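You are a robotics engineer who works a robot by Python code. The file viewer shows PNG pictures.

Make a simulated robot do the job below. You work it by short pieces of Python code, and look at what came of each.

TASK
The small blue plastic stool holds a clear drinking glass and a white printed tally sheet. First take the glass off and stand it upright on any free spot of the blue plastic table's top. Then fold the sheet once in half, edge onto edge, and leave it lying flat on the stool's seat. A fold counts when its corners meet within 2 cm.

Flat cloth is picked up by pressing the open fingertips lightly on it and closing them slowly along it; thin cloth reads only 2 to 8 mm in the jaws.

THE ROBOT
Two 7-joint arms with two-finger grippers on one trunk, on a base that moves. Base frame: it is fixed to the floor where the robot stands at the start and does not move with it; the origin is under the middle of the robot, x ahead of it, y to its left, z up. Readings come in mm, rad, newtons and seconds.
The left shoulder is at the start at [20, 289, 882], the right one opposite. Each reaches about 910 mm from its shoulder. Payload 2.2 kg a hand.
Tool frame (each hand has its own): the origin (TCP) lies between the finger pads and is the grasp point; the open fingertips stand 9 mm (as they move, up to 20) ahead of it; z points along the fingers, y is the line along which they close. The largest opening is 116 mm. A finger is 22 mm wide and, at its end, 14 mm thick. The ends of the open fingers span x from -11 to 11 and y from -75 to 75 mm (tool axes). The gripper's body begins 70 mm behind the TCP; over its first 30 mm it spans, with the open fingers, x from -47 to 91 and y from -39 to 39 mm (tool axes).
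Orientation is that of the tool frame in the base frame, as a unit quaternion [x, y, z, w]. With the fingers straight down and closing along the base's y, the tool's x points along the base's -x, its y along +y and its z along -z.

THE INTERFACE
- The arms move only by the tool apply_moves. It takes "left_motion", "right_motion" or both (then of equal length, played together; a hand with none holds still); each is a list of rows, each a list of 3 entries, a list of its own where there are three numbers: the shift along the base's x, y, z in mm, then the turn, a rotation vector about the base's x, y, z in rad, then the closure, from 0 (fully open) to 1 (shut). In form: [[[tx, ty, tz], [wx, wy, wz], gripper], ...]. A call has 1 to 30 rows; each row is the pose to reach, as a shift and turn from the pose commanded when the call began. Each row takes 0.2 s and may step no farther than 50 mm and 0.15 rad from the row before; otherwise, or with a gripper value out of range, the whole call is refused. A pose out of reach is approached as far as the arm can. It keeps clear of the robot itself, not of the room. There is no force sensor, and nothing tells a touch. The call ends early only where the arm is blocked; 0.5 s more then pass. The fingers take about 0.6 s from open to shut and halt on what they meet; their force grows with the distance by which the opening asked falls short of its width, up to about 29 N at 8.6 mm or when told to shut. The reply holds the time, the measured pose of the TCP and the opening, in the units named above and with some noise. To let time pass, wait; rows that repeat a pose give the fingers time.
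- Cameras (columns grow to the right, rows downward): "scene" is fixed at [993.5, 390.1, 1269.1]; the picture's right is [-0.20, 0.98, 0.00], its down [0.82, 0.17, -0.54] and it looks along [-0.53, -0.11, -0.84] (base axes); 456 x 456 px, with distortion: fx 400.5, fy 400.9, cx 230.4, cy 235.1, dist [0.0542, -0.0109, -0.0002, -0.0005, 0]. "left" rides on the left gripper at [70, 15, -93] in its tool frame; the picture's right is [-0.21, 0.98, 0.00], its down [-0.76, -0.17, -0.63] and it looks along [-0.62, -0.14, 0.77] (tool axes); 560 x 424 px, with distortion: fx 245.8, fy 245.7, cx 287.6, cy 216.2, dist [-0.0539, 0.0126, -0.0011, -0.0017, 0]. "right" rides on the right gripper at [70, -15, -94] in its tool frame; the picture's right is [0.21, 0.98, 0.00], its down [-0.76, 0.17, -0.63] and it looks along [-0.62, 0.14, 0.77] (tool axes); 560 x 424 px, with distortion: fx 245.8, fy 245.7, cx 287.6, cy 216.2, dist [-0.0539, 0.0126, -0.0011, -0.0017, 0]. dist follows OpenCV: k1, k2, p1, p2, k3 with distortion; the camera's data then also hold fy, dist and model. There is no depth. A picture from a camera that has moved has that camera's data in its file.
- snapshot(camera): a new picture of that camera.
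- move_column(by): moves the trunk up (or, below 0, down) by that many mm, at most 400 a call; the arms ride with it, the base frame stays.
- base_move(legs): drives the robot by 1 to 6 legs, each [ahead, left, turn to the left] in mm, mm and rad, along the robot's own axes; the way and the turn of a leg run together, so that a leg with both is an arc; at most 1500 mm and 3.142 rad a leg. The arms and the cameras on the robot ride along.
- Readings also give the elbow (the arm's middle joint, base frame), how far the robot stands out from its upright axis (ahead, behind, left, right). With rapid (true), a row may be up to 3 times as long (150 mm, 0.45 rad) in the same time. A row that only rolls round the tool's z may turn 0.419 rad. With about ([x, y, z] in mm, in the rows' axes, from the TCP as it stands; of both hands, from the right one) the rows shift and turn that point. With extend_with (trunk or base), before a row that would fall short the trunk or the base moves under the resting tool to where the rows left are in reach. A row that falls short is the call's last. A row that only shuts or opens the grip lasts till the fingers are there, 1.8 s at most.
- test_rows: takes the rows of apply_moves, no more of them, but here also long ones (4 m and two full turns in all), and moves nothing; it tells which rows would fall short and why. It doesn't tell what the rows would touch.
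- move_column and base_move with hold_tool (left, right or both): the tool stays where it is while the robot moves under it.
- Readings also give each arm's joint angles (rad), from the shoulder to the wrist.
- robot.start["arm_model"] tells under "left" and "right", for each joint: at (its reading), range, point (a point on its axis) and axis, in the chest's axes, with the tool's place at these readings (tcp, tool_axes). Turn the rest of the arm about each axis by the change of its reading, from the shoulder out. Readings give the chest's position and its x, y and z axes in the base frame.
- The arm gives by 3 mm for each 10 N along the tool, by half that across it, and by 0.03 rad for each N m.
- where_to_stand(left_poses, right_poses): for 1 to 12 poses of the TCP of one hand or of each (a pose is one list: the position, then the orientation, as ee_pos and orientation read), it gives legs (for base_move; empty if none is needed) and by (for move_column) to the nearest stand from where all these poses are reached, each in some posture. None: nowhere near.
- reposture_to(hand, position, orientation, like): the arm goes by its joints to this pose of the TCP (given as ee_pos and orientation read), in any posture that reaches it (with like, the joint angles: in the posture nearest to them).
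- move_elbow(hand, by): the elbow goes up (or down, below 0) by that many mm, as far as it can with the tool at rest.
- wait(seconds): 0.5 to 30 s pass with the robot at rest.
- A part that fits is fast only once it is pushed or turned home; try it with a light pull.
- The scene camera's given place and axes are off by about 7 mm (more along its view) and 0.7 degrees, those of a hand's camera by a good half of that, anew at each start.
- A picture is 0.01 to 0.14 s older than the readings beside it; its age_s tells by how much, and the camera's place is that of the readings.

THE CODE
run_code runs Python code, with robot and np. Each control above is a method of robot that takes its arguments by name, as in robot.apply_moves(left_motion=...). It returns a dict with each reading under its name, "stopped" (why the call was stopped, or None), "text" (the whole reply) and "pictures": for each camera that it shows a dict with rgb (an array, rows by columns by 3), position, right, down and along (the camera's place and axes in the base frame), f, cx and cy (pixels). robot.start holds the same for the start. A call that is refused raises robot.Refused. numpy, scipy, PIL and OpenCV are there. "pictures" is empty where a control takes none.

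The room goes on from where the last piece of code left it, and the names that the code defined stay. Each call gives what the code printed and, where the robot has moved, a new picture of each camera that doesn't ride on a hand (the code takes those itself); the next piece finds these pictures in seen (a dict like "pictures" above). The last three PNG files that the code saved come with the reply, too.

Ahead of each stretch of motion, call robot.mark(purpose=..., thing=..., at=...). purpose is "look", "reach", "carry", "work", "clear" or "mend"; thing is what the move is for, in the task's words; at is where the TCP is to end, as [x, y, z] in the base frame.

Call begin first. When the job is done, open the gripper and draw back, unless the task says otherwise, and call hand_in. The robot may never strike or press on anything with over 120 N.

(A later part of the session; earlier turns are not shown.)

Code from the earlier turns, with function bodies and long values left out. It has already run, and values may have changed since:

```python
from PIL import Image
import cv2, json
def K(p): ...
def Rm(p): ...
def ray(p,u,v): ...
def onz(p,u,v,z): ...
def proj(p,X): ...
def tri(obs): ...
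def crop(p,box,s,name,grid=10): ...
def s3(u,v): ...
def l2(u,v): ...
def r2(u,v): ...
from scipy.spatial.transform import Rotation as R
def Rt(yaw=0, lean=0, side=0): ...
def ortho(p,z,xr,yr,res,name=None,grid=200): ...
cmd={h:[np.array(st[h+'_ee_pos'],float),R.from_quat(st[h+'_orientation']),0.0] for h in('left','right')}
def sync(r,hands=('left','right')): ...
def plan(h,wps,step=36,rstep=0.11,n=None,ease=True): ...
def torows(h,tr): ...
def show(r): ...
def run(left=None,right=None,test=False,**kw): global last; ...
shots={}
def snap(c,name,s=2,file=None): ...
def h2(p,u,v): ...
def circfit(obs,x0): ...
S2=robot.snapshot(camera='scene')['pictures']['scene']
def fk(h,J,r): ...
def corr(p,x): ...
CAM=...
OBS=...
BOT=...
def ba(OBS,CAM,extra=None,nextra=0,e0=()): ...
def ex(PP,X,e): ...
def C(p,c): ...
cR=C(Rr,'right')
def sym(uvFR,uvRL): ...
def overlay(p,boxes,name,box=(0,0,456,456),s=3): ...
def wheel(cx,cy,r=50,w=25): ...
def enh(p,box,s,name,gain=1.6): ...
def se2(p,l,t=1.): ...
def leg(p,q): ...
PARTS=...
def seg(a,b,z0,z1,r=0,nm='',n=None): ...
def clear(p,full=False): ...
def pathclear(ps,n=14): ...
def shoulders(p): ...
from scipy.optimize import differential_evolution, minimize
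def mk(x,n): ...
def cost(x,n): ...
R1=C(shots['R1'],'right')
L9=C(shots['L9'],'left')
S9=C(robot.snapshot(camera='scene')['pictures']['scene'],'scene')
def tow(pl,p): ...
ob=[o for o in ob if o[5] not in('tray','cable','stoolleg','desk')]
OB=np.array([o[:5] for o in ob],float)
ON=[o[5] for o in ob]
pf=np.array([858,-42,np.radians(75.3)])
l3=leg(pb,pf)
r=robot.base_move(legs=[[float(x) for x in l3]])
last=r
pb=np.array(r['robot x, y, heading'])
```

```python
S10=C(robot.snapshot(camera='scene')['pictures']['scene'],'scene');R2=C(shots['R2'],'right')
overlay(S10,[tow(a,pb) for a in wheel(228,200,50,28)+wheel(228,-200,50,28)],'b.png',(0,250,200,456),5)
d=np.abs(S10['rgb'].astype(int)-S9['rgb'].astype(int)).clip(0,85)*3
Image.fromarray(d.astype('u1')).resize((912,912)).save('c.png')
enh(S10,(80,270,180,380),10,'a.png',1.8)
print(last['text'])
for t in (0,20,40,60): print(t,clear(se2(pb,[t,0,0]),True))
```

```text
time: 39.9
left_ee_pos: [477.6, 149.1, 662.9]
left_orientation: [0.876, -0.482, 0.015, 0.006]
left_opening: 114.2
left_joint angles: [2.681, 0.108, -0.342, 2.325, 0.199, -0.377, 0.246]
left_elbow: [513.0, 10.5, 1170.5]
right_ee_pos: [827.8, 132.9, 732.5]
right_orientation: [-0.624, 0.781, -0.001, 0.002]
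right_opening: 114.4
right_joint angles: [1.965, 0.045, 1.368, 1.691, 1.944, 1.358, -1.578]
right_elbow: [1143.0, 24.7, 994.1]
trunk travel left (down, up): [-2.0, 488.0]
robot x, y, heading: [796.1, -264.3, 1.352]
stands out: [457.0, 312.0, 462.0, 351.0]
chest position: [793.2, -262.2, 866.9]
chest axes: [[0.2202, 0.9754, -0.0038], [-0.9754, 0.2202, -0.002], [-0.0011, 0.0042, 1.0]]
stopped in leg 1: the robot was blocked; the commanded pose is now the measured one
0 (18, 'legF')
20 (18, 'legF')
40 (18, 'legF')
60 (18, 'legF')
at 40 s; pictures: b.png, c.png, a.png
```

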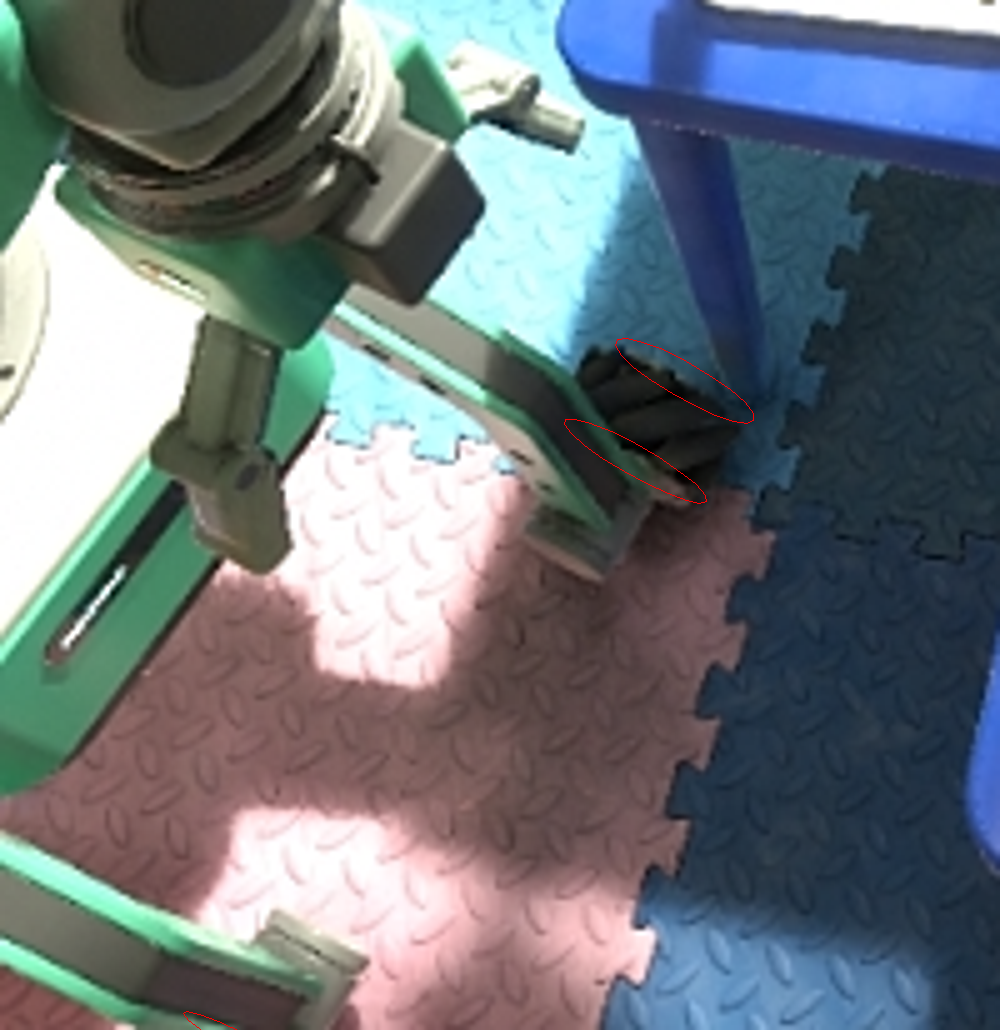

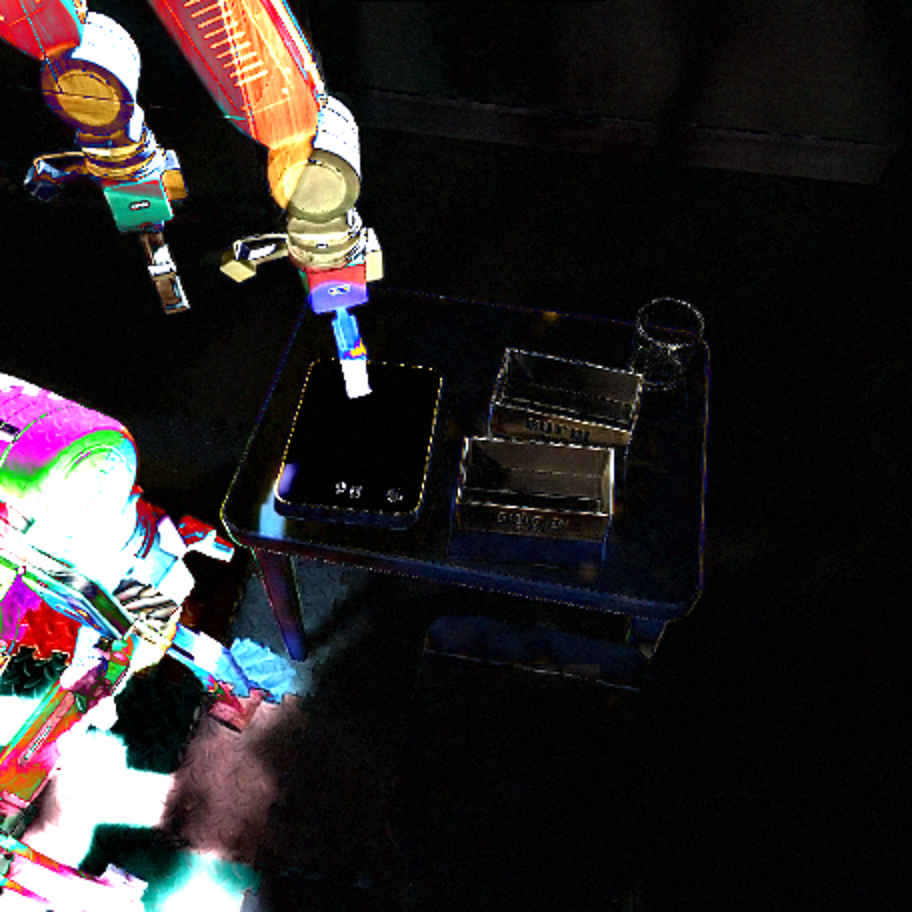

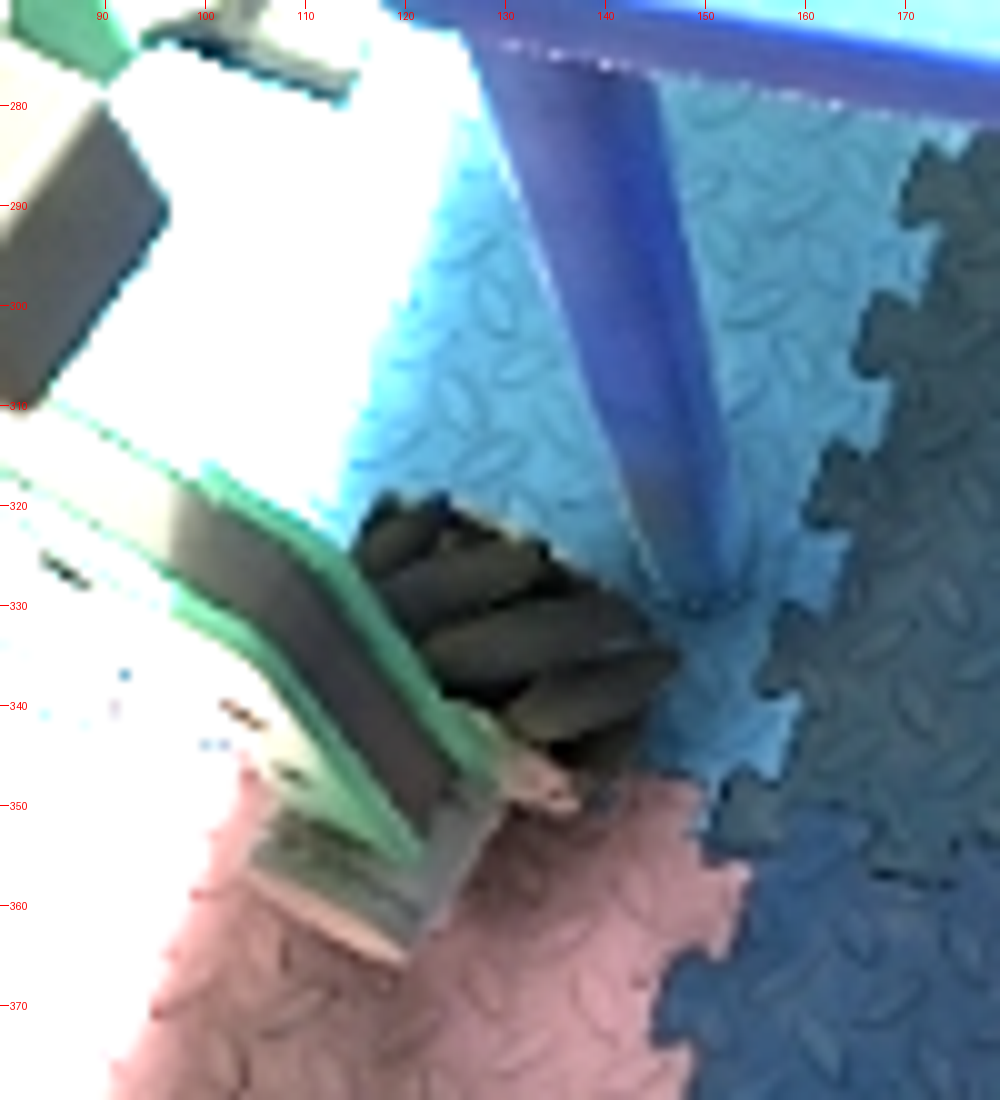

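```python
PARTS=PARTS[1:]
_clear=clear
def clear(p,full=False):
    a=_clear(p,True);a=(_clear(p),a[1])
    c,s=np.cos(p[2]),np.sin(p[2]);d=OB[:,:2]-p[:2];x=np.abs(c*d[:,0]+s*d[:,1]);y=np.abs(-s*d[:,0]+c*d[:,1])
    rr=np.where(OB[:,3]<20,30,54)
    dd=np.where(OB[:,2]<100,np.hypot(x-226,y-202)-rr-OB[:,4],1e9);i=dd.argmin()
    if dd[i]<a[0]: a=(dd[i],ON[i]+'/wheel')
    return (round(a[0]),a[1]) if full else a[0]
print(clear(pb,True))
pf=np.array([840,-38,np.radians(77)]);print(clear(pf,True),[np.linalg.norm(a-b).round() for a,b in zip(shoulders(pf),([672,633,512],[890,410,524]))])
def c2(x):
    ps=[pb,np.array([x[0],x[1],x[2]/400]),np.array([x[3],x[4],x[5]/400]),pf];c=np.array(pathclear(ps,12));c=np.r_[c[0][8:],c[1],c[2]]
    return np.sum(np.maximum(0,40-c)**2)*0.02+0.05*sum(np.hypot(*leg(a,b)[:2])+600*abs(b[2]-a[2]) for a,b in zip(ps[:-1],ps[1:]))
f=minimize(c2,[825,-265,pb[2]*400,842,-190,pb[2]*400],method='Powell',options=dict(maxfev=2000))
x=f.x;ps=[pb,np.array([x[0],x[1],x[2]/400]),np.array([x[3],x[4],x[5]/400]),pf]
print([p.round(3) for p in ps]);print([np.round(leg(a,b),3) for a,b in zip(ps[:-1],ps[1:])])
for a,b in zip(ps[:-1],ps[1:]): print([clear(se2(a,leg(a,b),t),True) for t in np.linspace(0,1,7)])
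```

```text
(-6, 'legF/wheel')
(20, 'stoolleg/wheel') [np.float64(689.0), np.float64(640.0)]
[array([ 796.1  , -264.3  ,    1.352]), array([ 792.675, -161.891,    1.192]), array([ 821.926, -141.113,    1.412]), array([840.   , -38.   ,   1.344])]
[array([96.969, 33.447, -0.16 ]), array([ 27.855, -22.729,   0.22 ]), array([ 1.04685e+02,  2.02600e+00, -6.80000e-02])]
[(-6, 'legF/wheel'), (-10, 'legF/wheel'), (-5, 'legF/wheel'), (6, 'legF/wheel'), (22, 'legF/wheel'), (40, 'legF/wheel'), (37, 'tray/wheel')]
[(37, 'tray/wheel'), (37, 'tray/wheel'), (36, 'tray/wheel'), (36, 'legF'), (35, 'legF'), (33, 'legF'), (32, 'legF')]
[(32, 'legF'), (33, 'legF'), (30, 'tray/wheel'), (28, 'tray/wheel'), (30, 'tray/wheel'), (32, 'stoolleg/wheel'), (20, 'stoolleg/wheel')]
at 40 s; pictures: none, as the robot has not moved
```

```python
A_=se2(pb,[8,-27,0]);B_=se2(A_,[72,0,0]);pf=np.array([842,-44,np.radians(77)])
ps=[pb,A_,B_,pf];legs=[[float(v) for v in leg(a,b)] for a,b in zip(ps[:-1],ps[1:])];print(np.round(legs,3))
for a,b in zip(ps[:-1],ps[1:]): print([clear(se2(a,leg(a,b),t),True) for t in np.linspace(0,1,7)])
if min(np.array(pathclear(ps[1:],20)).ravel())>14:
    robot.mark(purpose='mend',thing='tally sheet',at=[737,338,420])
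    r=robot.base_move(legs=legs);sync(r);show(r);last=r
    pb=np.array(r['robot x, y, heading']);print(clear(pb,True),r['chest position'])
    snap('right','R3');snap('left','L11')
```

```text
[[ 8.00000e+00 -2.70000e+01  0.00000e+00]
 [ 7.20000e+01 -0.00000e+00  0.00000e+00]
 [ 1.44888e+02  3.05980e+01 -8.00000e-03]]
[(-6, 'legF/wheel'), (-2, 'legF/wheel'), (2, 'legF/wheel'), (6, 'legF/wheel'), (10, 'legF/wheel'), (14, 'legF/wheel'), (18, 'legF/wheel')]
[(18, 'legF/wheel'), (17, 'legF/wheel'), (17, 'legF/wheel'), (19, 'legF/wheel'), (21, 'tray/wheel'), (18, 'tray/wheel'), (14, 'tray/wheel')]
[(14, 'tray/wheel'), (13, 'tray/wheel'), (10, 'tray/wheel'), (8, 'tray/wheel'), (9, 'tray/wheel'), (18, 'tray/wheel'), (25, 'stoolleg/wheel')]
at 40 s; pictures: none, as the robot has not moved
```

```python
best=None
for ax in range(822,842,3):
  for ay in (-265,-255,-245):
    for fx in range(830,848,3):
      for hd in (75,77,79):
        ps=[pb,np.array([ax,ay,pb[2]]),np.array([fx,-46,np.radians(hd)])]
        c=min(pathclear(ps[1:],16)[0])
        if best is None or c>best[0]: best=(c,ps)
c,ps=best;legs=[[float(v) for v in leg(a,b)] for a,b in zip(ps[:-1],ps[1:])];print(c,ps,np.round(legs,3))
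cc=[]
for a,b in zip(ps[:-1],ps[1:]): cc.append([clear(se2(a,leg(a,b),t),True) for t in np.linspace(0,1,8)]);print(cc[-1])
if c>17 and min(x[0] for x in cc[0])>=-6:
    robot.mark(purpose='mend',thing='tally sheet',at=[737,338,420])
    r=robot.base_move(legs=legs);sync(r);show(r);last=r
    pb=np.array(r['robot x, y, heading']);print(clear(pb,True),r['chest position'])
    snap('right','R3');snap('left','L11')
```

```text
20.032836358370048 [array([ 796.1  , -264.3  ,    1.352]), array([ 834.   , -245.   ,    1.352]), array([830.        , -46.        ,   1.37881011])] [[ 2.70660e+01 -3.28070e+01  0.00000e+00]
 [ 1.94007e+02  4.45030e+01  2.70000e-02]]
[(-6, 'legF/wheel'), (-3, 'legF/wheel'), (1, 'legF/wheel'), (5, 'legF/wheel'), (9, 'legF/wheel'), (13, 'legF/wheel'), (18, 'legF/wheel'), (23, 'legF/wheel')]
[(23, 'legF/wheel'), (21, 'legF/wheel'), (22, 'tray/wheel'), (21, 'tray/wheel'), (21, 'tray/wheel'), (22, 'tray/wheel'), (33, 'legF'), (21, 'stoolleg/wheel')]
t 42.4 stopped None
  left [498.6, 356.7, 663.1] [0.883, -0.469, 0.014, 0.007] open 114.2 cmd [498.6 356.7 663.1] J [2.681, 0.106, -0.34, 2.325, 0.199, -0.377, 0.246] elbow [535.3, 218.7, 1168.3]
  right [848.7, 350.3, 733.0] [-0.637, 0.771, -0.001, 0.001] open 114.4 cmd [848.7 350.3 733. ] J [1.965, 0.045, 1.368, 1.691, 1.944, 1.358, -1.578] elbow [1168.3, 254.6, 991.6]
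  base [826.8, -47.0, 1.381] trunk [-2.0, 488.0] out [456.0, 295.0, 462.0, 351.0]
(21, 'stoolleg/wheel') [828.4, -45.0, 867.7]
at 42 s; pictures: scene, R3.png, L11.png
```

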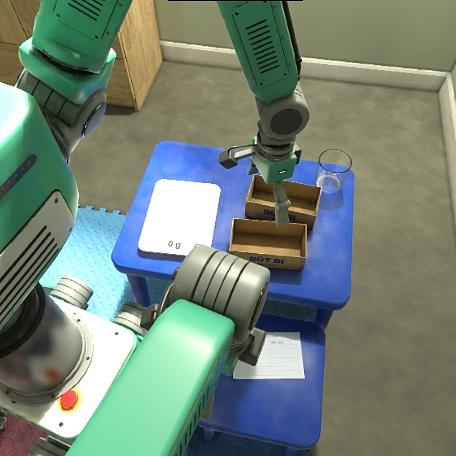

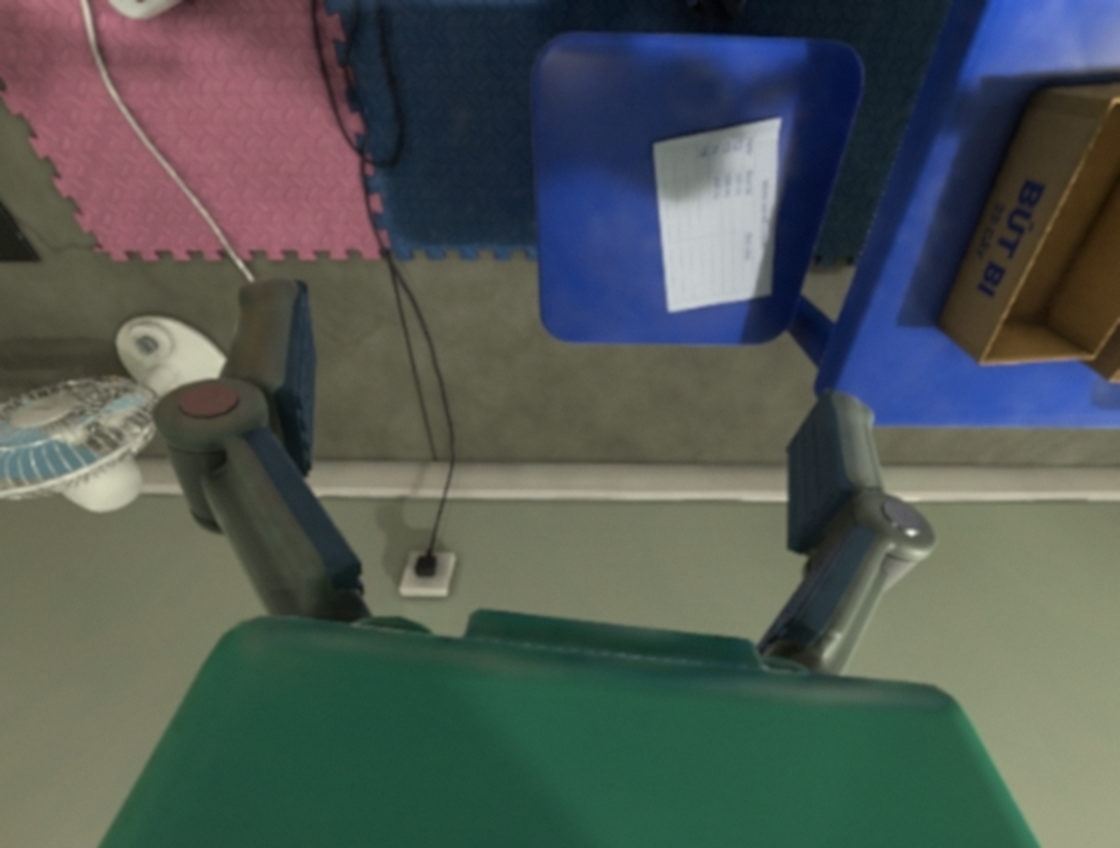

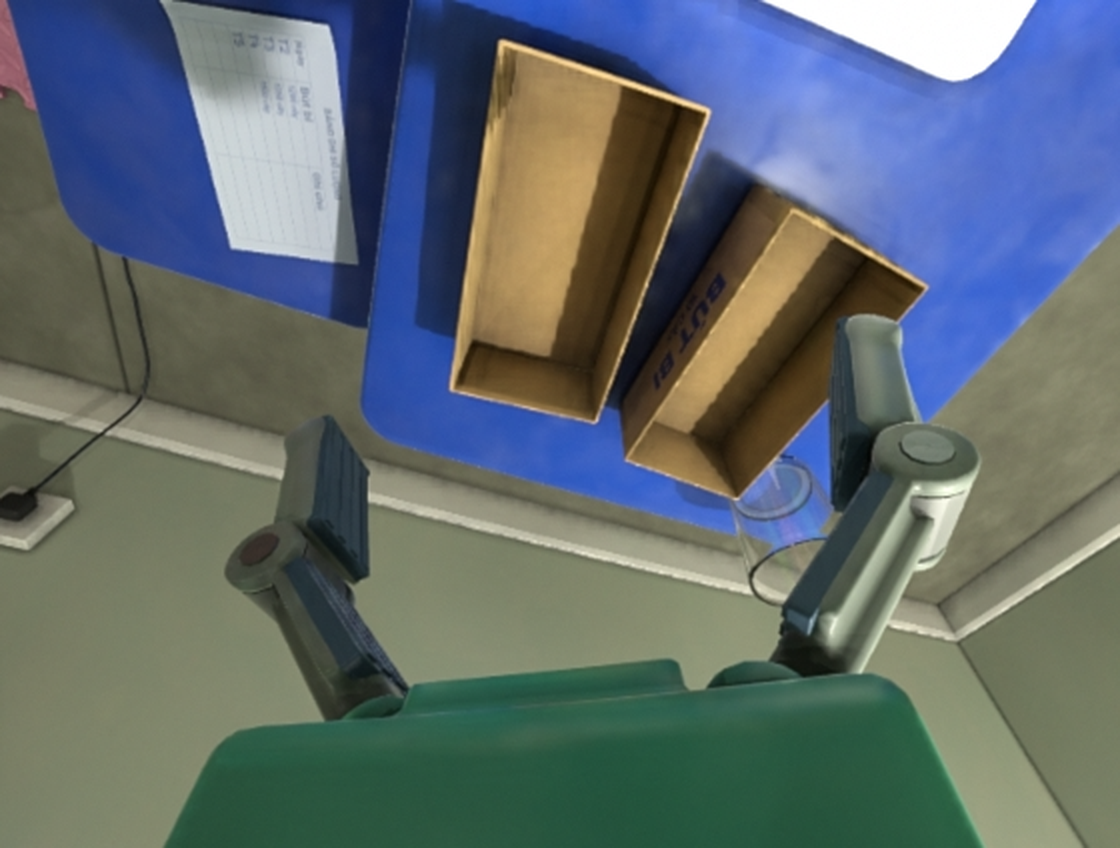

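```python
def subpix(p,uv,w=4):
    g=p['rgb'][:,:,0].astype('f4');g=(g/255)**2.2*255
    c=cv2.cornerSubPix(g,np.array([[uv]],'f4'),(w,w),(-1,-1),(3,50,0.005))[0,0];return c
shots['S9']=robot.snapshot(camera='scene')['pictures']['scene']
CAM.update({k:('left',shots[k]) for k in ['L4','L5','L9','L10','L11']});CAM.update({k:('right',shots[k]) for k in ['R1','R2','R3']})
picks={'nr2':{'L3':(324,229),'L4':(310,287),'L5':(388,151),'L10':(290,309),'L11':(327,26),'R1':(626,483),'R2':(709,346),'R3':(781,118)},
'fr2':{'L9':(121,446),'L10':(167,296),'R1':(550,491),'R2':(614,364),'R3':(654,143)},
'fl2':{'L3':(814,266),'L4':(842,321),'L5':(753,190),'L9':(173,537),'L10':(226,436),'L11':(230,248),'R1':(571,558),'R2':(635,464),'R3':(668,312)},
'nl2':{'L4':(819,6),'L11':(357,264),'R1':(638,551),'R2':(716,450),'R3':(771,294)}}
O2={k:[o for o in v] for k,v in OBS.items() if k not in picks}
for n,d in picks.items():
    O2[n]=[]
    for c,uv in d.items():
        u0=(np.array(uv)+.5)/2-.5
        s_=subpix(CAM[c][1],u0,3) if min(u0)>5 else u0
        if np.linalg.norm(s_-u0)>1.6: print('far',n,c,s_-u0);s_=u0
        O2[n].append((c,*s_))
for n,uv in dict(nr2=(231.3,331.7),fr2=(232.2,378.2),fl2=(304.3,378.3),nl2=(299.2,331.7)).items():
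    if n!='nl2': O2[n].append(('S2',*subpix(S2,uv,3)))
def ex(PP,X,e):
    out=[]
    for n,c,u,v in BOT: out+=list((proj(PP[c],[X[n][0],X[n][1],e[0]])[0]-[u,v])/0.9)
    for n in 'ABCDEFGH': out.append((X[n][2]-e[1])/0.5)
    for n in ('fl','nl','fl2','nl2'): out.append((X[n][2]-e[2])/0.5)
    return out
CX,PP,X,e=ba(O2,CAM,ex,3,[457,517,355])
np.set_printoptions(suppress=True,linewidth=150)
print({k:v.round(4) for k,v in CX.items()});print(e)
for n in picks:
    print(n,X[n].round(1),{c:(proj(PP[c],X[n])[0]-[u,v]).round(1).tolist() for c,u,v in O2[n]})
print(np.linalg.norm(X['nr2']-X['fr2']),np.linalg.norm(X['nl2']-X['fl2']),np.linalg.norm(X['nr2']-X['nl2']),np.linalg.norm(X['fr2']-X['fl2']))
enh(shots['L11'],(70,0,200,145),8,'a.png',1.4)
```

```text
far nr2 L10 [-1.79046631  0.16120911]
far nl2 R1 [-0.65621948 -1.4989624 ]
cost 22.00849412529824 max 2.2851177049841565
{'scene': array([-0.1369,  0.5177, -7.1799,  0.0017,  0.0025,  0.0059]), 'left': array([-1.1923, -2.7885, -0.8604, -0.0006,  0.0012, -0.001 ]), 'right': array([ 0.4135,  2.0052,  1.0007,  0.0091, -0.0045,  0.0045])}
[457.1930888  515.34187226 356.99535582]
nr2 [684.3 327.6 363.4] {'L3': [0.1, -0.5], 'L4': [-0.3, 0.4], 'L5': [0.5, -0.6], 'L10': [-1.4, 0.4], 'L11': [0.4, -0.9], 'R1': [0.5, -0.2], 'R2': [-0.1, 0.6], 'R3': [-0.5, -0.2], 'S2': [0.1, 0.0]}
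fr2 [784.2 351.3 363.1] {'L9': [-1.6, -0.9], 'L10': [0.6, 0.4], 'R1': [0.1, -0.3], 'R2': [0.1, 0.1], 'R3': [-0.1, -0.2], 'S2': [0.3, -0.1]}
fl2 [749.2 505.5 357. ] {'L3': [0.1, -0.6], 'L4': [-1.3, 0.7], 'L5': [0.8, -0.3], 'L9': [-0.2, -0.0], 'L10': [0.2, 0.7], 'L11': [0.2, -0.4], 'R1': [0.5, 0.2], 'R2': [0.2, 0.5], 'R3': [-0.6, 0.5], 'S2': [0.1, 0.0]}
nl2 [647.7 482.5 356.9] {'L4': [-0.3, 0.3], 'L11': [0.7, 0.5], 'R1': [0.6, -0.4], 'R2': [0.3, 1.1], 'R3': [0.0, 0.9]}
102.66997136091038 104.06067458361849 159.22795132605046 158.2445358694454
at 42 s; pictures: a.png
```

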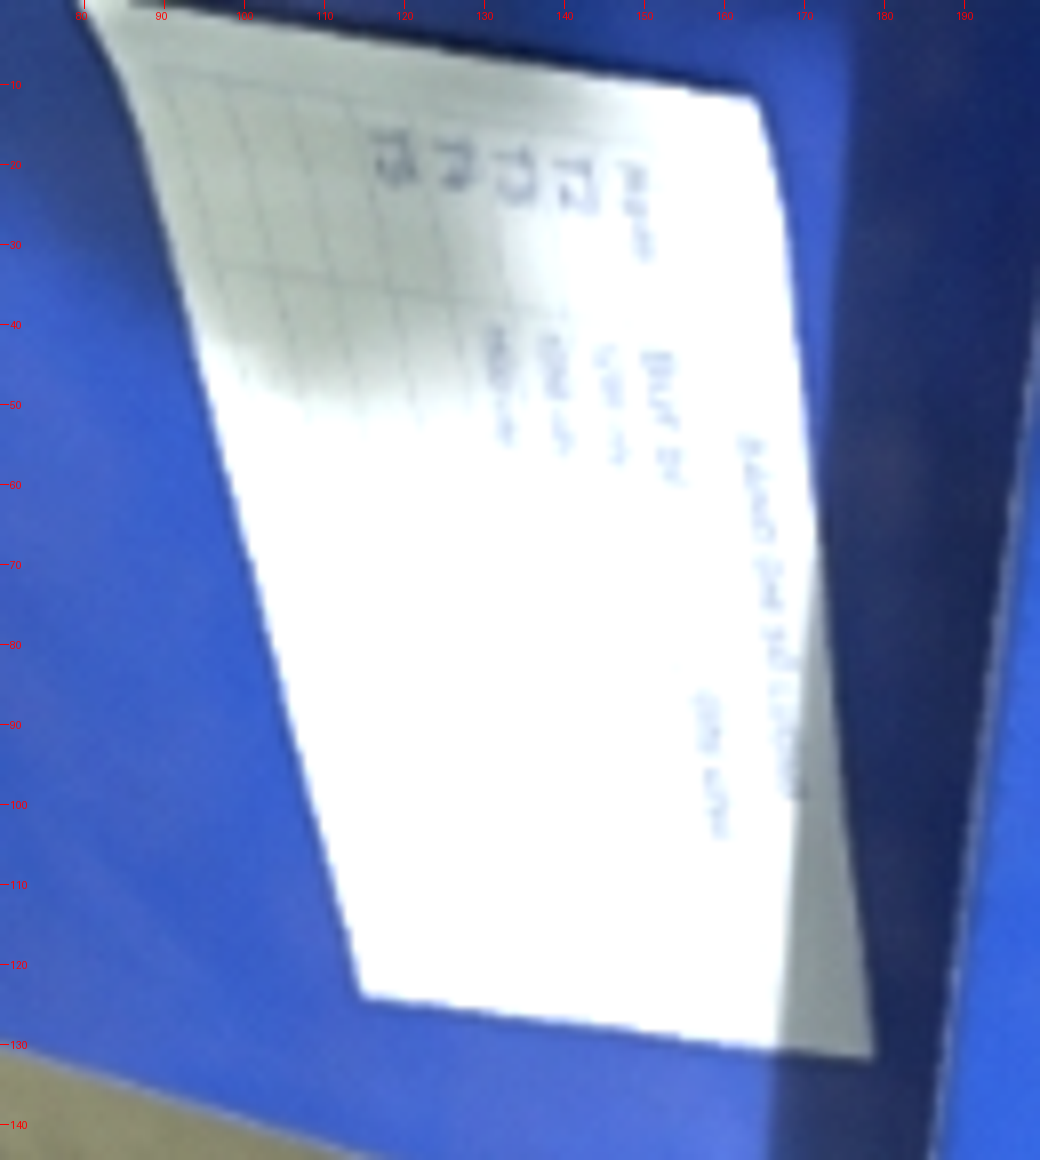

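```python
M0=np.mean([X[n] for n in picks],0);M0[2]=357.0
U=(X['nl2']+X['fl2']-X['nr2']-X['fr2']);U[2]=0;U/=np.linalg.norm(U);V=np.array([U[1],-U[0],0]);Z=np.array([0,0,1.])
HU=np.degrees(np.arctan2(U[1],U[0]));print(M0,U,HU)
def W(u,v,h): return M0+u*U+v*V+h*Z
def UVH(p): d=np.array(p)-M0;return np.array([d@U,d@V,d[2]]).round(1)
def QL(tilt=0): return R.from_rotvec(V*np.radians(tilt))*Rt(HU+90)
def QR(lean=55,az=0): return R.from_rotvec(Z*np.radians(az))*R.from_rotvec(U*np.radians(lean))*Rt(HU)
trL=plan('left',[((640,350,620),Rt(160),0.35),(W(-73,-8,150),Rt(186),0.6),(W(-73,0,62),QL(),0.69)],step=34,rstep=0.12)
trR=plan('right',[(W(-60,155,250),QR(25),0.6),(W(-40,150,75),QR(55),1.0)],n=len(trL))
t=run(left=trL,right=trR,test=True)
# later poses of the left arm
for tl,u_,h_ in ((0,-75,18),(-35,72,18),(-45,74,16)):
    print(tl,robot.test_rows(left_motion=torows('left',trL[2::3]+[(W(-75,0,20),QL(0),1),(W(0,0,90),QL(tl/2),1),(W(u_,0,h_),QL(tl),1)]))['text'])
```

```text
[716.33080275 416.71789926 357.        ] [-0.22594581  0.97413987  0.        ] 103.05850129349622
16 rows: every row is in reach
0 every row is in reach
-35 every row is in reach
-45 every row is in reach
at 42 s; pictures: scene
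```

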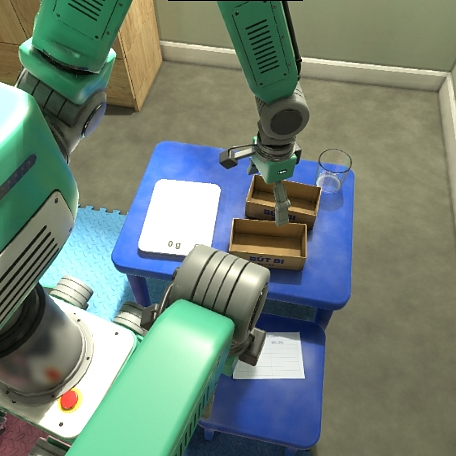

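```python
robot.mark(purpose='reach',thing='tally sheet',at=[float(x) for x in W(-73,0,19)])
r=run(left=trL,right=trR)
print(UVH(r['left_ee_pos']),UVH(r['right_ee_pos']))
snap('right','R4');snap('left','L12')
```

```text
t 47.1 stopped None
  left [731.0, 343.3, 420.7] [0.993, 0.114, -0.002, 0.0] open 34.4 cmd [732.8 345.6 419. ] J [1.937, -0.222, 0.185, 1.991, 0.997, 0.117, 1.271] elbow [698.9, 342.4, 952.1]
  right [873.7, 410.3, 431.3] [0.693, -0.552, -0.288, 0.364] open 0.1 cmd [871.5 411.6 432. ] J [0.796, 0.218, 1.974, 1.148, 1.782, 1.143, -3.028] elbow [1216.6, 168.8, 614.1]
  base [826.7, -47.2, 1.381] trunk [-2.0, 488.0] out [587.0, 293.0, 357.0, 422.0]
[-74.8  -2.3  63.7] [-41.8 151.8  74.3]
at 47 s; pictures: scene, R4.png, L12.png
```

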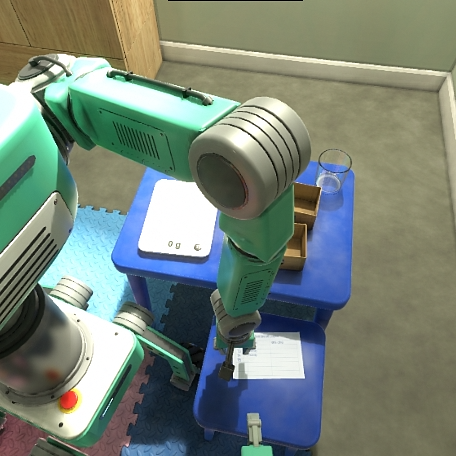

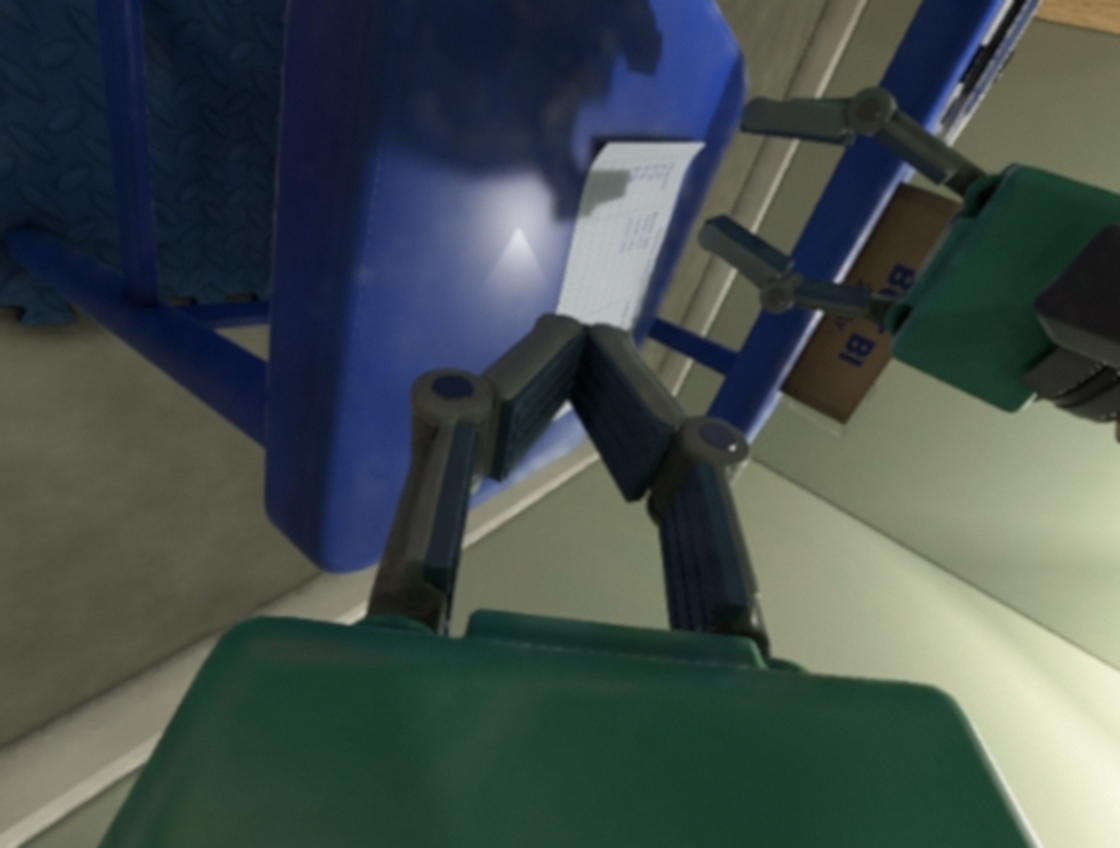

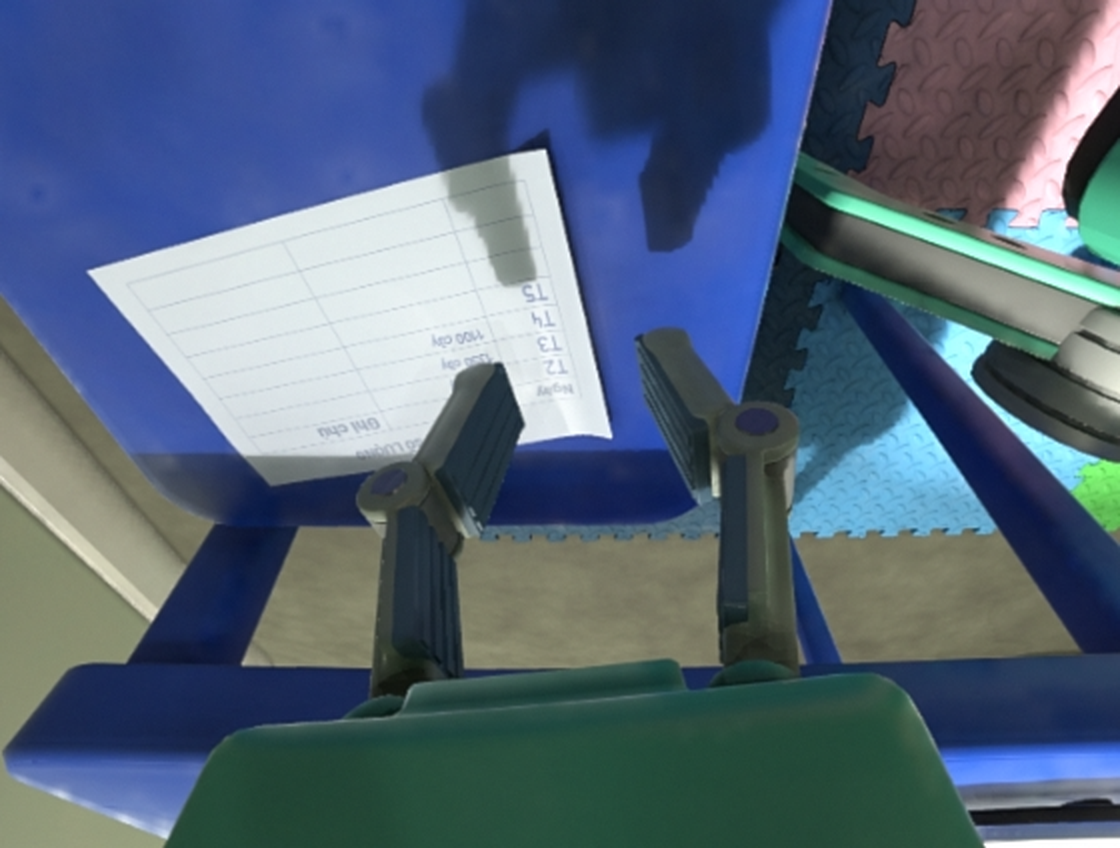

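```python
L12=C(shots['L12'],'left');R4=C(shots['R4'],'right')
def toolpt(p,r,h,u,v,x=11):
    o,d=ray(p,u,v);T=R.from_quat(r[h+'_orientation']).inv();o=T.apply(o-np.array(r[h+'_ee_pos']));d=T.apply(d);return (o+d*(x-o[0])/d[0]).round(1)
crop(shots['L12'],(170,150,410,290),5,'a.png')
enh(shots['R4'],(270,30,470,180),6,'b.png',1.7)
for n,uv,x in [('inner tip near',(501,363),11),('inner tip far',(524,424),-11),('inner heel near',(440,478),11),('inner heel far',(483,530),-11),('inner outer corner',(457,378),11),('outer tip near',(637,338),11),('outer tip far',(643,395),-11),('outer outer corner',(686,333),11),('outer heel',(697,435),11)]:
    print(n,toolpt(L12,last,'left',*h2(L12,*uv)[1:],x))
for n,uv in [('fr',(546,149)),('nr',(611,438)),('fl',(87,271)),('nl',(270,486))]:
    u0=subpix(shots['L12'],(np.array(uv)+.5)/2-.5,3);O2[n+'2'].append(('L12',*u0));print(n,u0-proj(L12,X[n+'2'])[0])
for n,uv in [('fr',(608,142)),('nr',(705,143))]:
    u0=subpix(shots['R4'],(np.array(uv)+.5)/2-.5,3);O2[n+'2'].append(('R4',*u0));print(n,u0-proj(R4,X[n+'2'])[0])
CAM.update(L12=('left',shots['L12']),R4=('right',shots['R4']))
CX,PP,X,e=ba(O2,CAM,ex,3,[457,517,355])
print({k:v.round(4) for k,v in CX.items()});print(e)
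for n in picks: print(n,UVH(X[n]),{c:(proj(PP[c],X[n])[0]-[u,v]).round(1).tolist() for c,u,v in O2[n] if c in('L12','R4','L4','L3')})
```

```text
inner tip near [ 11.  -19.8  24.3]
inner tip far [-11.  -19.6  24.5]
inner heel near [ 11.  -27.8 -19. ]
inner heel far [-11.  -26.6 -15.2]
inner outer corner [ 11.  -32.   20.7]
outer tip near [11.  17.7 23.7]
outer tip far [-11.   16.9  28.6]
outer outer corner [11.  30.2 21.6]
outer heel [ 11.   25.4 -18.5]
fr [-4.15627627 -0.15403082]
nr [-2.52975091  1.10215607]
fl [-1.74513017  2.3488839 ]
nl [-0.30749234  0.57160901]
fr [ 4.18036296 -0.2158691 ]
nr [2.33098911 0.09211435]
cost 26.39879081931409 max 2.2503990351437606
{'scene': array([ 0.1769,  0.5355, -8.1668,  0.0003,  0.0022,  0.0072]), 'left': array([-0.1902, -1.3612, -2.8339,  0.0011,  0.0023, -0.0001]), 'right': array([-0.553 ,  4.6878,  0.2268,  0.009 , -0.0076,  0.0051])}
[460.47125391 518.3786651  360.49430759]
nr2 [-78.5 -51.6   9.5] {'L3': [0.1, -0.5], 'L4': [-0.4, 0.5], 'L12': [0.4, -0.3], 'R4': [-0.1, 0.0]}
fr2 [-78.   51.5   9.6] {'L12': [0.6, 0.4], 'R4': [-0.5, 0.4]}
fl2 [79.5 51.1  3.5] {'L3': [0.3, -0.5], 'L4': [-1.2, 1.0], 'L12': [0.1, -0.6]}
nl2 [ 79.9 -52.6   3.3] {'L4': [-0.6, 0.2], 'L12': [-0.7, 0.2]}
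at 47 s; pictures: a.png, b.png
```

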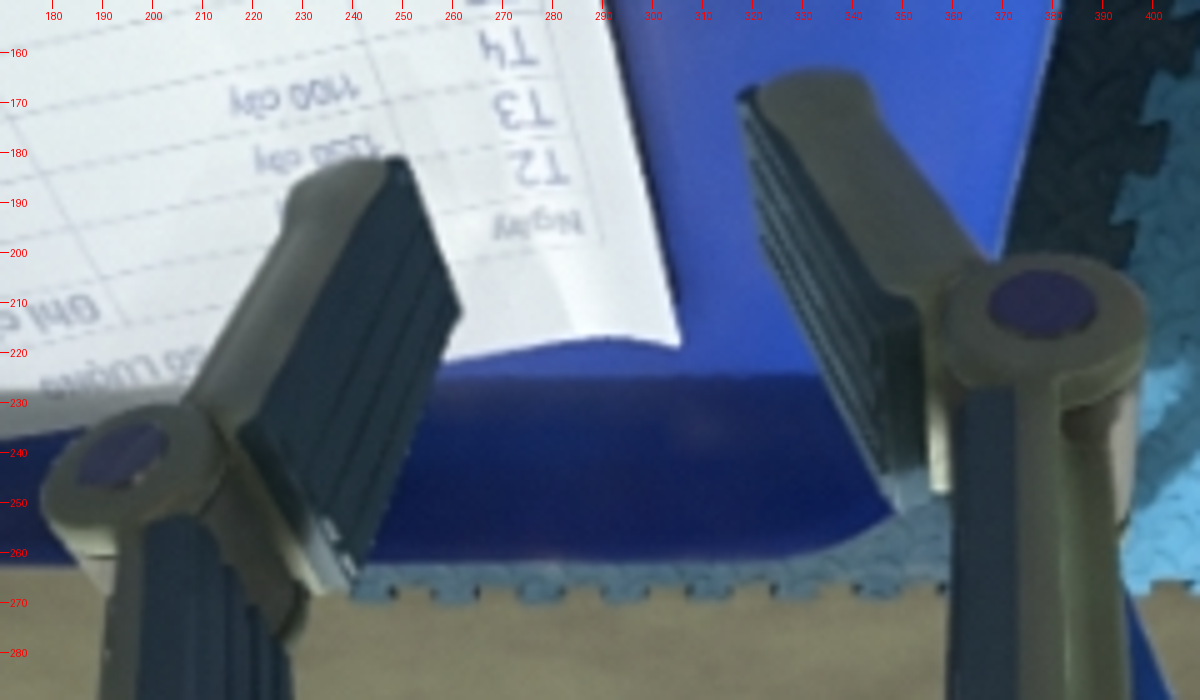

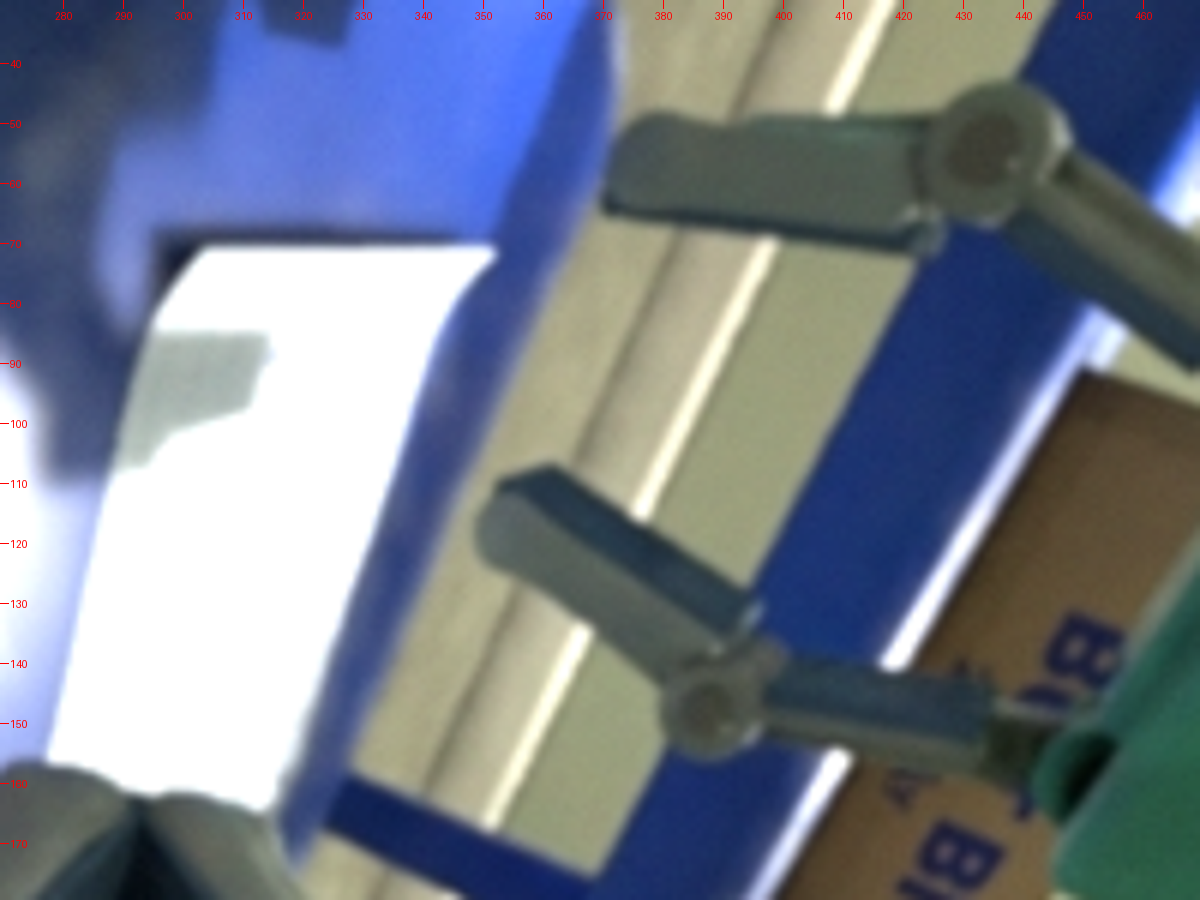

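```python
rH=last
def tool2w(r,h,p): return np.array(r[h+'_ee_pos'])+R.from_quat(r[h+'_orientation']).apply(p)
ex0=ex
def ex2(PP,X,e):
    out=ex0(PP,X,e);zt,yt=e[3],e[4]
    for c,pt,uv,sg in [('L12',[10.5,-yt,zt],(250.3,181.2),1),('L12',[-10.5,-yt,zt],(261.6,211.7),1),('L12',[10.5,yt,zt],(317,168.3),1),('R4',[10.5,yt,zt],(370.5,64),1),('R4',[10.5,-yt,zt],(352.5,111),1),('R4',[-10.5,-yt,zt],(362,107),1)]:
        out+=list((proj(PP[c],tool2w(rH,'left',pt))[0]-uv)/sg)
    out+=[(zt-19.5)/1.0,(yt-17.5)/0.7]
    return out
CX,PP,X,e=ba(O2,CAM,ex2,5,[460,518,360,20,17.2])
print({k:v.round(4) for k,v in CX.items()});print(e,np.round(ex2(PP,X,e)[-14:],1))
for n in picks: print(n,UVH(X[n]))
```

```text
cost 32.83209009691352 max 2.611269915271491
{'scene': array([ 0.1741,  0.4524, -8.3428, -0.    ,  0.0021,  0.0072]), 'left': array([ 0.0583, -0.252 , -3.4741, -0.    ,  0.0027, -0.    ]), 'right': array([-0.9741,  4.1238,  0.683 ,  0.0104, -0.0089,  0.0037])}
[461.38035808 519.25544047 361.69364457  19.44041456  18.41287559] [ 0.6  0.8 -0.  -0.1  1.   1.  -0.9  0.9  0.5 -1.4 -1.3  0.2 -0.1  1.3]
nr2 [-78.5 -51.6  10.4]
fr2 [-77.9  51.2   9.8]
fl2 [79.5 50.9  4.7]
nl2 [ 79.9 -52.6   4.6]
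at 47 s; pictures: none, as the robot has not moved
```

```python
offL=np.array(last['left_ee_pos'])-cmd['left'][0];print(offL)
tr=plan('left',[(W(-75,0,40)-offL,QL()),(W(-75.5,0,23)-offL,QL())],step=11)
robot.mark(purpose='reach',thing='tally sheet',at=[float(x) for x in W(-75.5,0,23)])
r=run(left=tr)
print(UVH(r['left_ee_pos']),np.array(r['left_ee_pos'])-cmd['left'][0])
def look(tag,rb=(230,30,450,200),lb=(130,80,420,290),scene=False):
    a=robot.snapshot(camera='right')['pictures']['right'];b=robot.snapshot(camera='left')['pictures']['left'];shots['R'+tag]=a;shots['L'+tag]=b
    enh(a,rb,max(2,1100//(rb[2]-rb[0])),'a.png',1.35);crop(b,lb,max(2,1160//(lb[2]-lb[0])),'b.png')
    if scene:
        s=robot.snapshot(camera='scene')['pictures']['scene'];shots['S'+tag]=s;crop(s,(185,295,345,456),6,'c.png')
look('13')
```

```text
[-1.82484673 -2.30568854  1.7       ]
t 48.7 stopped None
  left [735.3, 343.8, 380.8] [0.993, 0.114, -0.002, -0.002] open 35.0 cmd [735.2 345.5 378.3] J [1.819, -0.208, 0.185, 1.901, 0.977, 0.164, 1.265] elbow [695.0, 357.1, 915.3]
  right [873.8, 410.3, 431.3] [0.693, -0.552, -0.288, 0.363] open 0.1 cmd [871.5 411.6 432. ] J [0.796, 0.218, 1.974, 1.148, 1.782, 1.143, -3.028] elbow [1216.6, 168.8, 614.1]
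  base [826.7, -47.1, 1.381] trunk [-2.0, 488.0] out [587.0, 293.0, 356.0, 422.0]
[-75.3   2.   23.8] [ 0.08544202 -1.6760274   2.5       ]
at 49 s; pictures: scene, a.png, b.png
```

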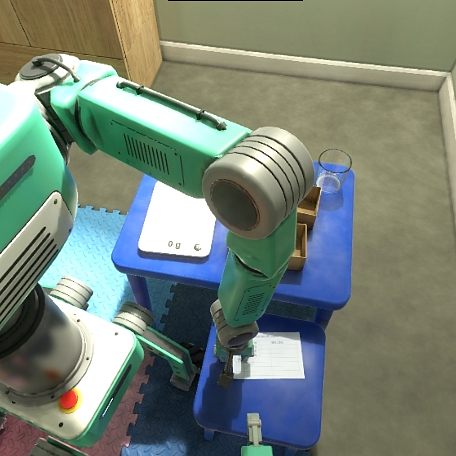

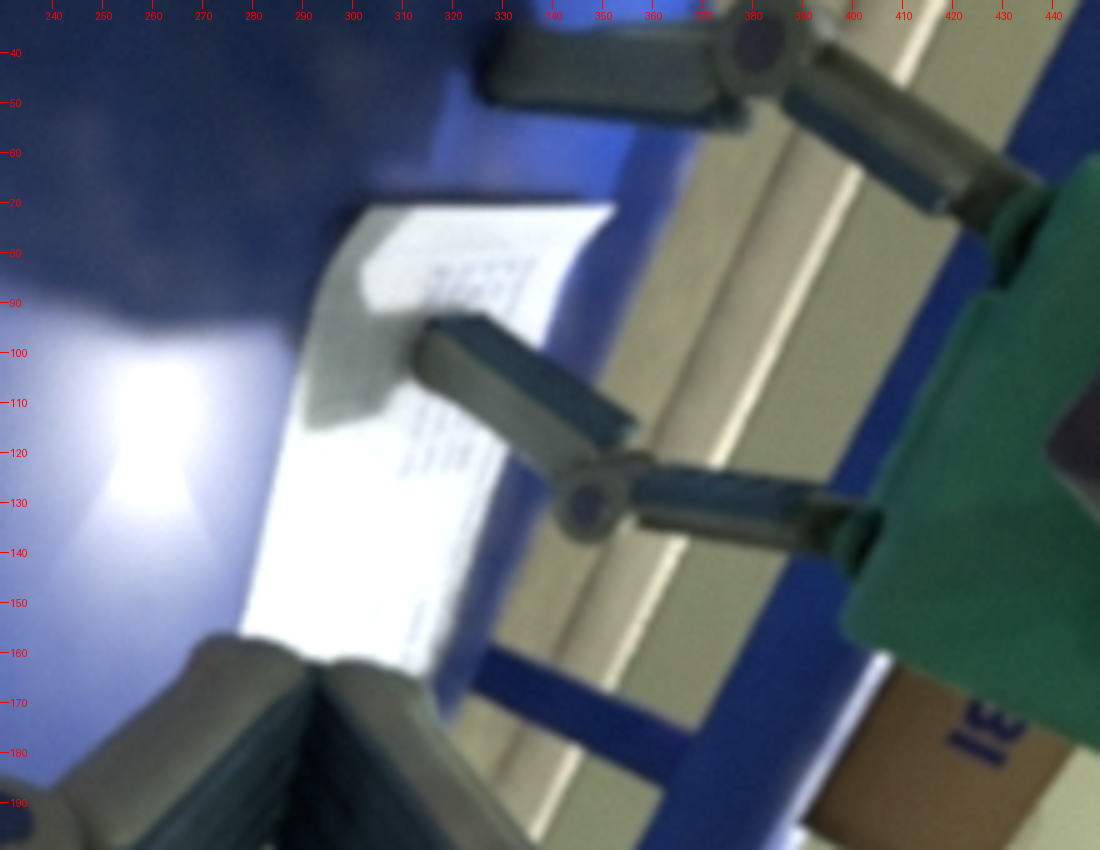

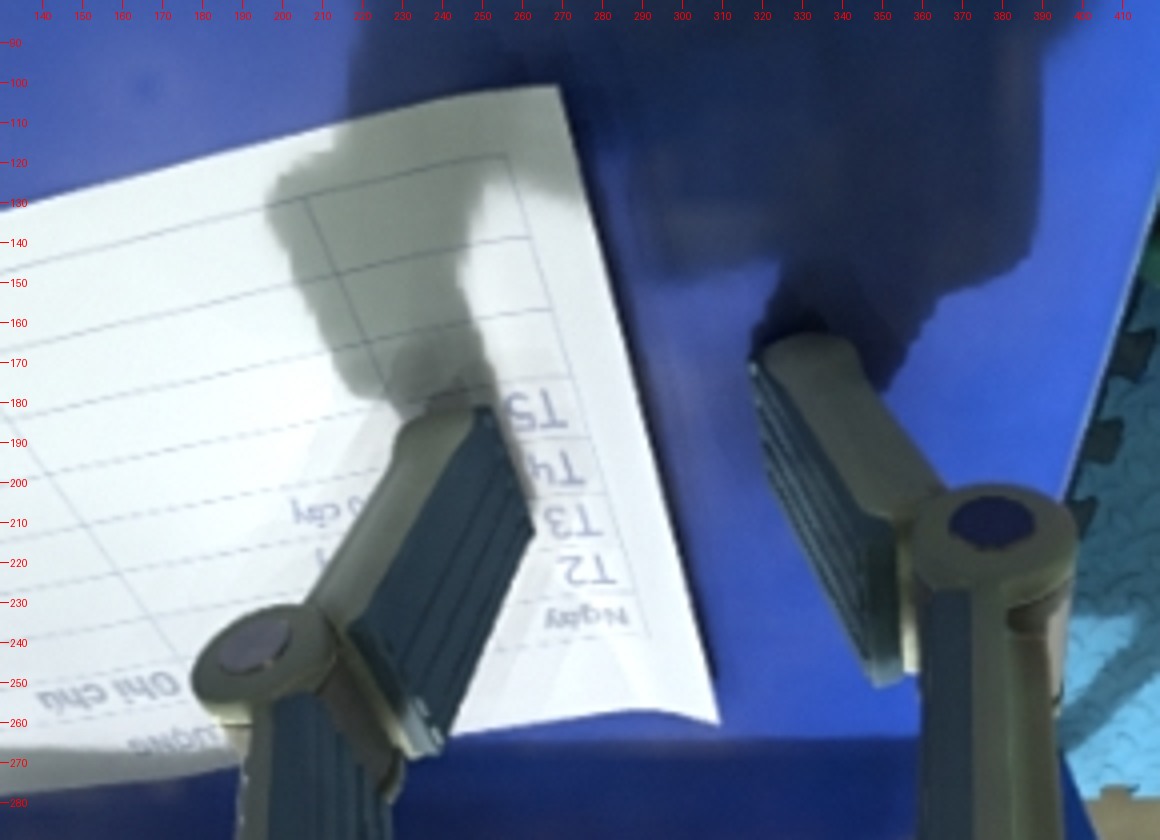

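```python
p0=cmd['left'][0].copy();q=cmd['left'][1]
gs=np.linspace(0.69,0.875,6)[1:];sh=[0.3,2.0,4.2,6.4,9.5]
tr=[(p0+U*s_-Z*0.6,q,g) for g,s_ in zip(gs,sh)]
robot.mark(purpose='reach',thing='tally sheet',at=[float(x) for x in W(-59,2,23)])
r=run(left=tr)
print(UVH(r['left_ee_pos']),np.array(r['left_ee_pos'])-cmd['left'][0])
look('14')
```

```text
t 50.4 stopped None
  left [734.5, 350.2, 380.8] [0.994, 0.112, -0.001, 0.0] open 13.6 cmd [733.1 354.7 377.7] J [1.819, -0.213, 0.164, 1.881, 0.984, 0.129, 1.255] elbow [698.6, 356.9, 915.4]
  right [873.7, 410.1, 431.5] [0.693, -0.552, -0.288, 0.364] open 0.1 cmd [871.5 411.6 432. ] J [0.796, 0.218, 1.974, 1.148, 1.782, 1.143, -3.028] elbow [1217.0, 173.8, 616.2]
  base [826.7, -47.2, 1.381] trunk [-2.0, 488.0] out [587.0, 293.0, 356.0, 422.0]
[-68.9   2.7  23.8] [ 1.4319272 -4.5303562  3.1      ]
at 50 s; pictures: scene, a.png, b.png
```

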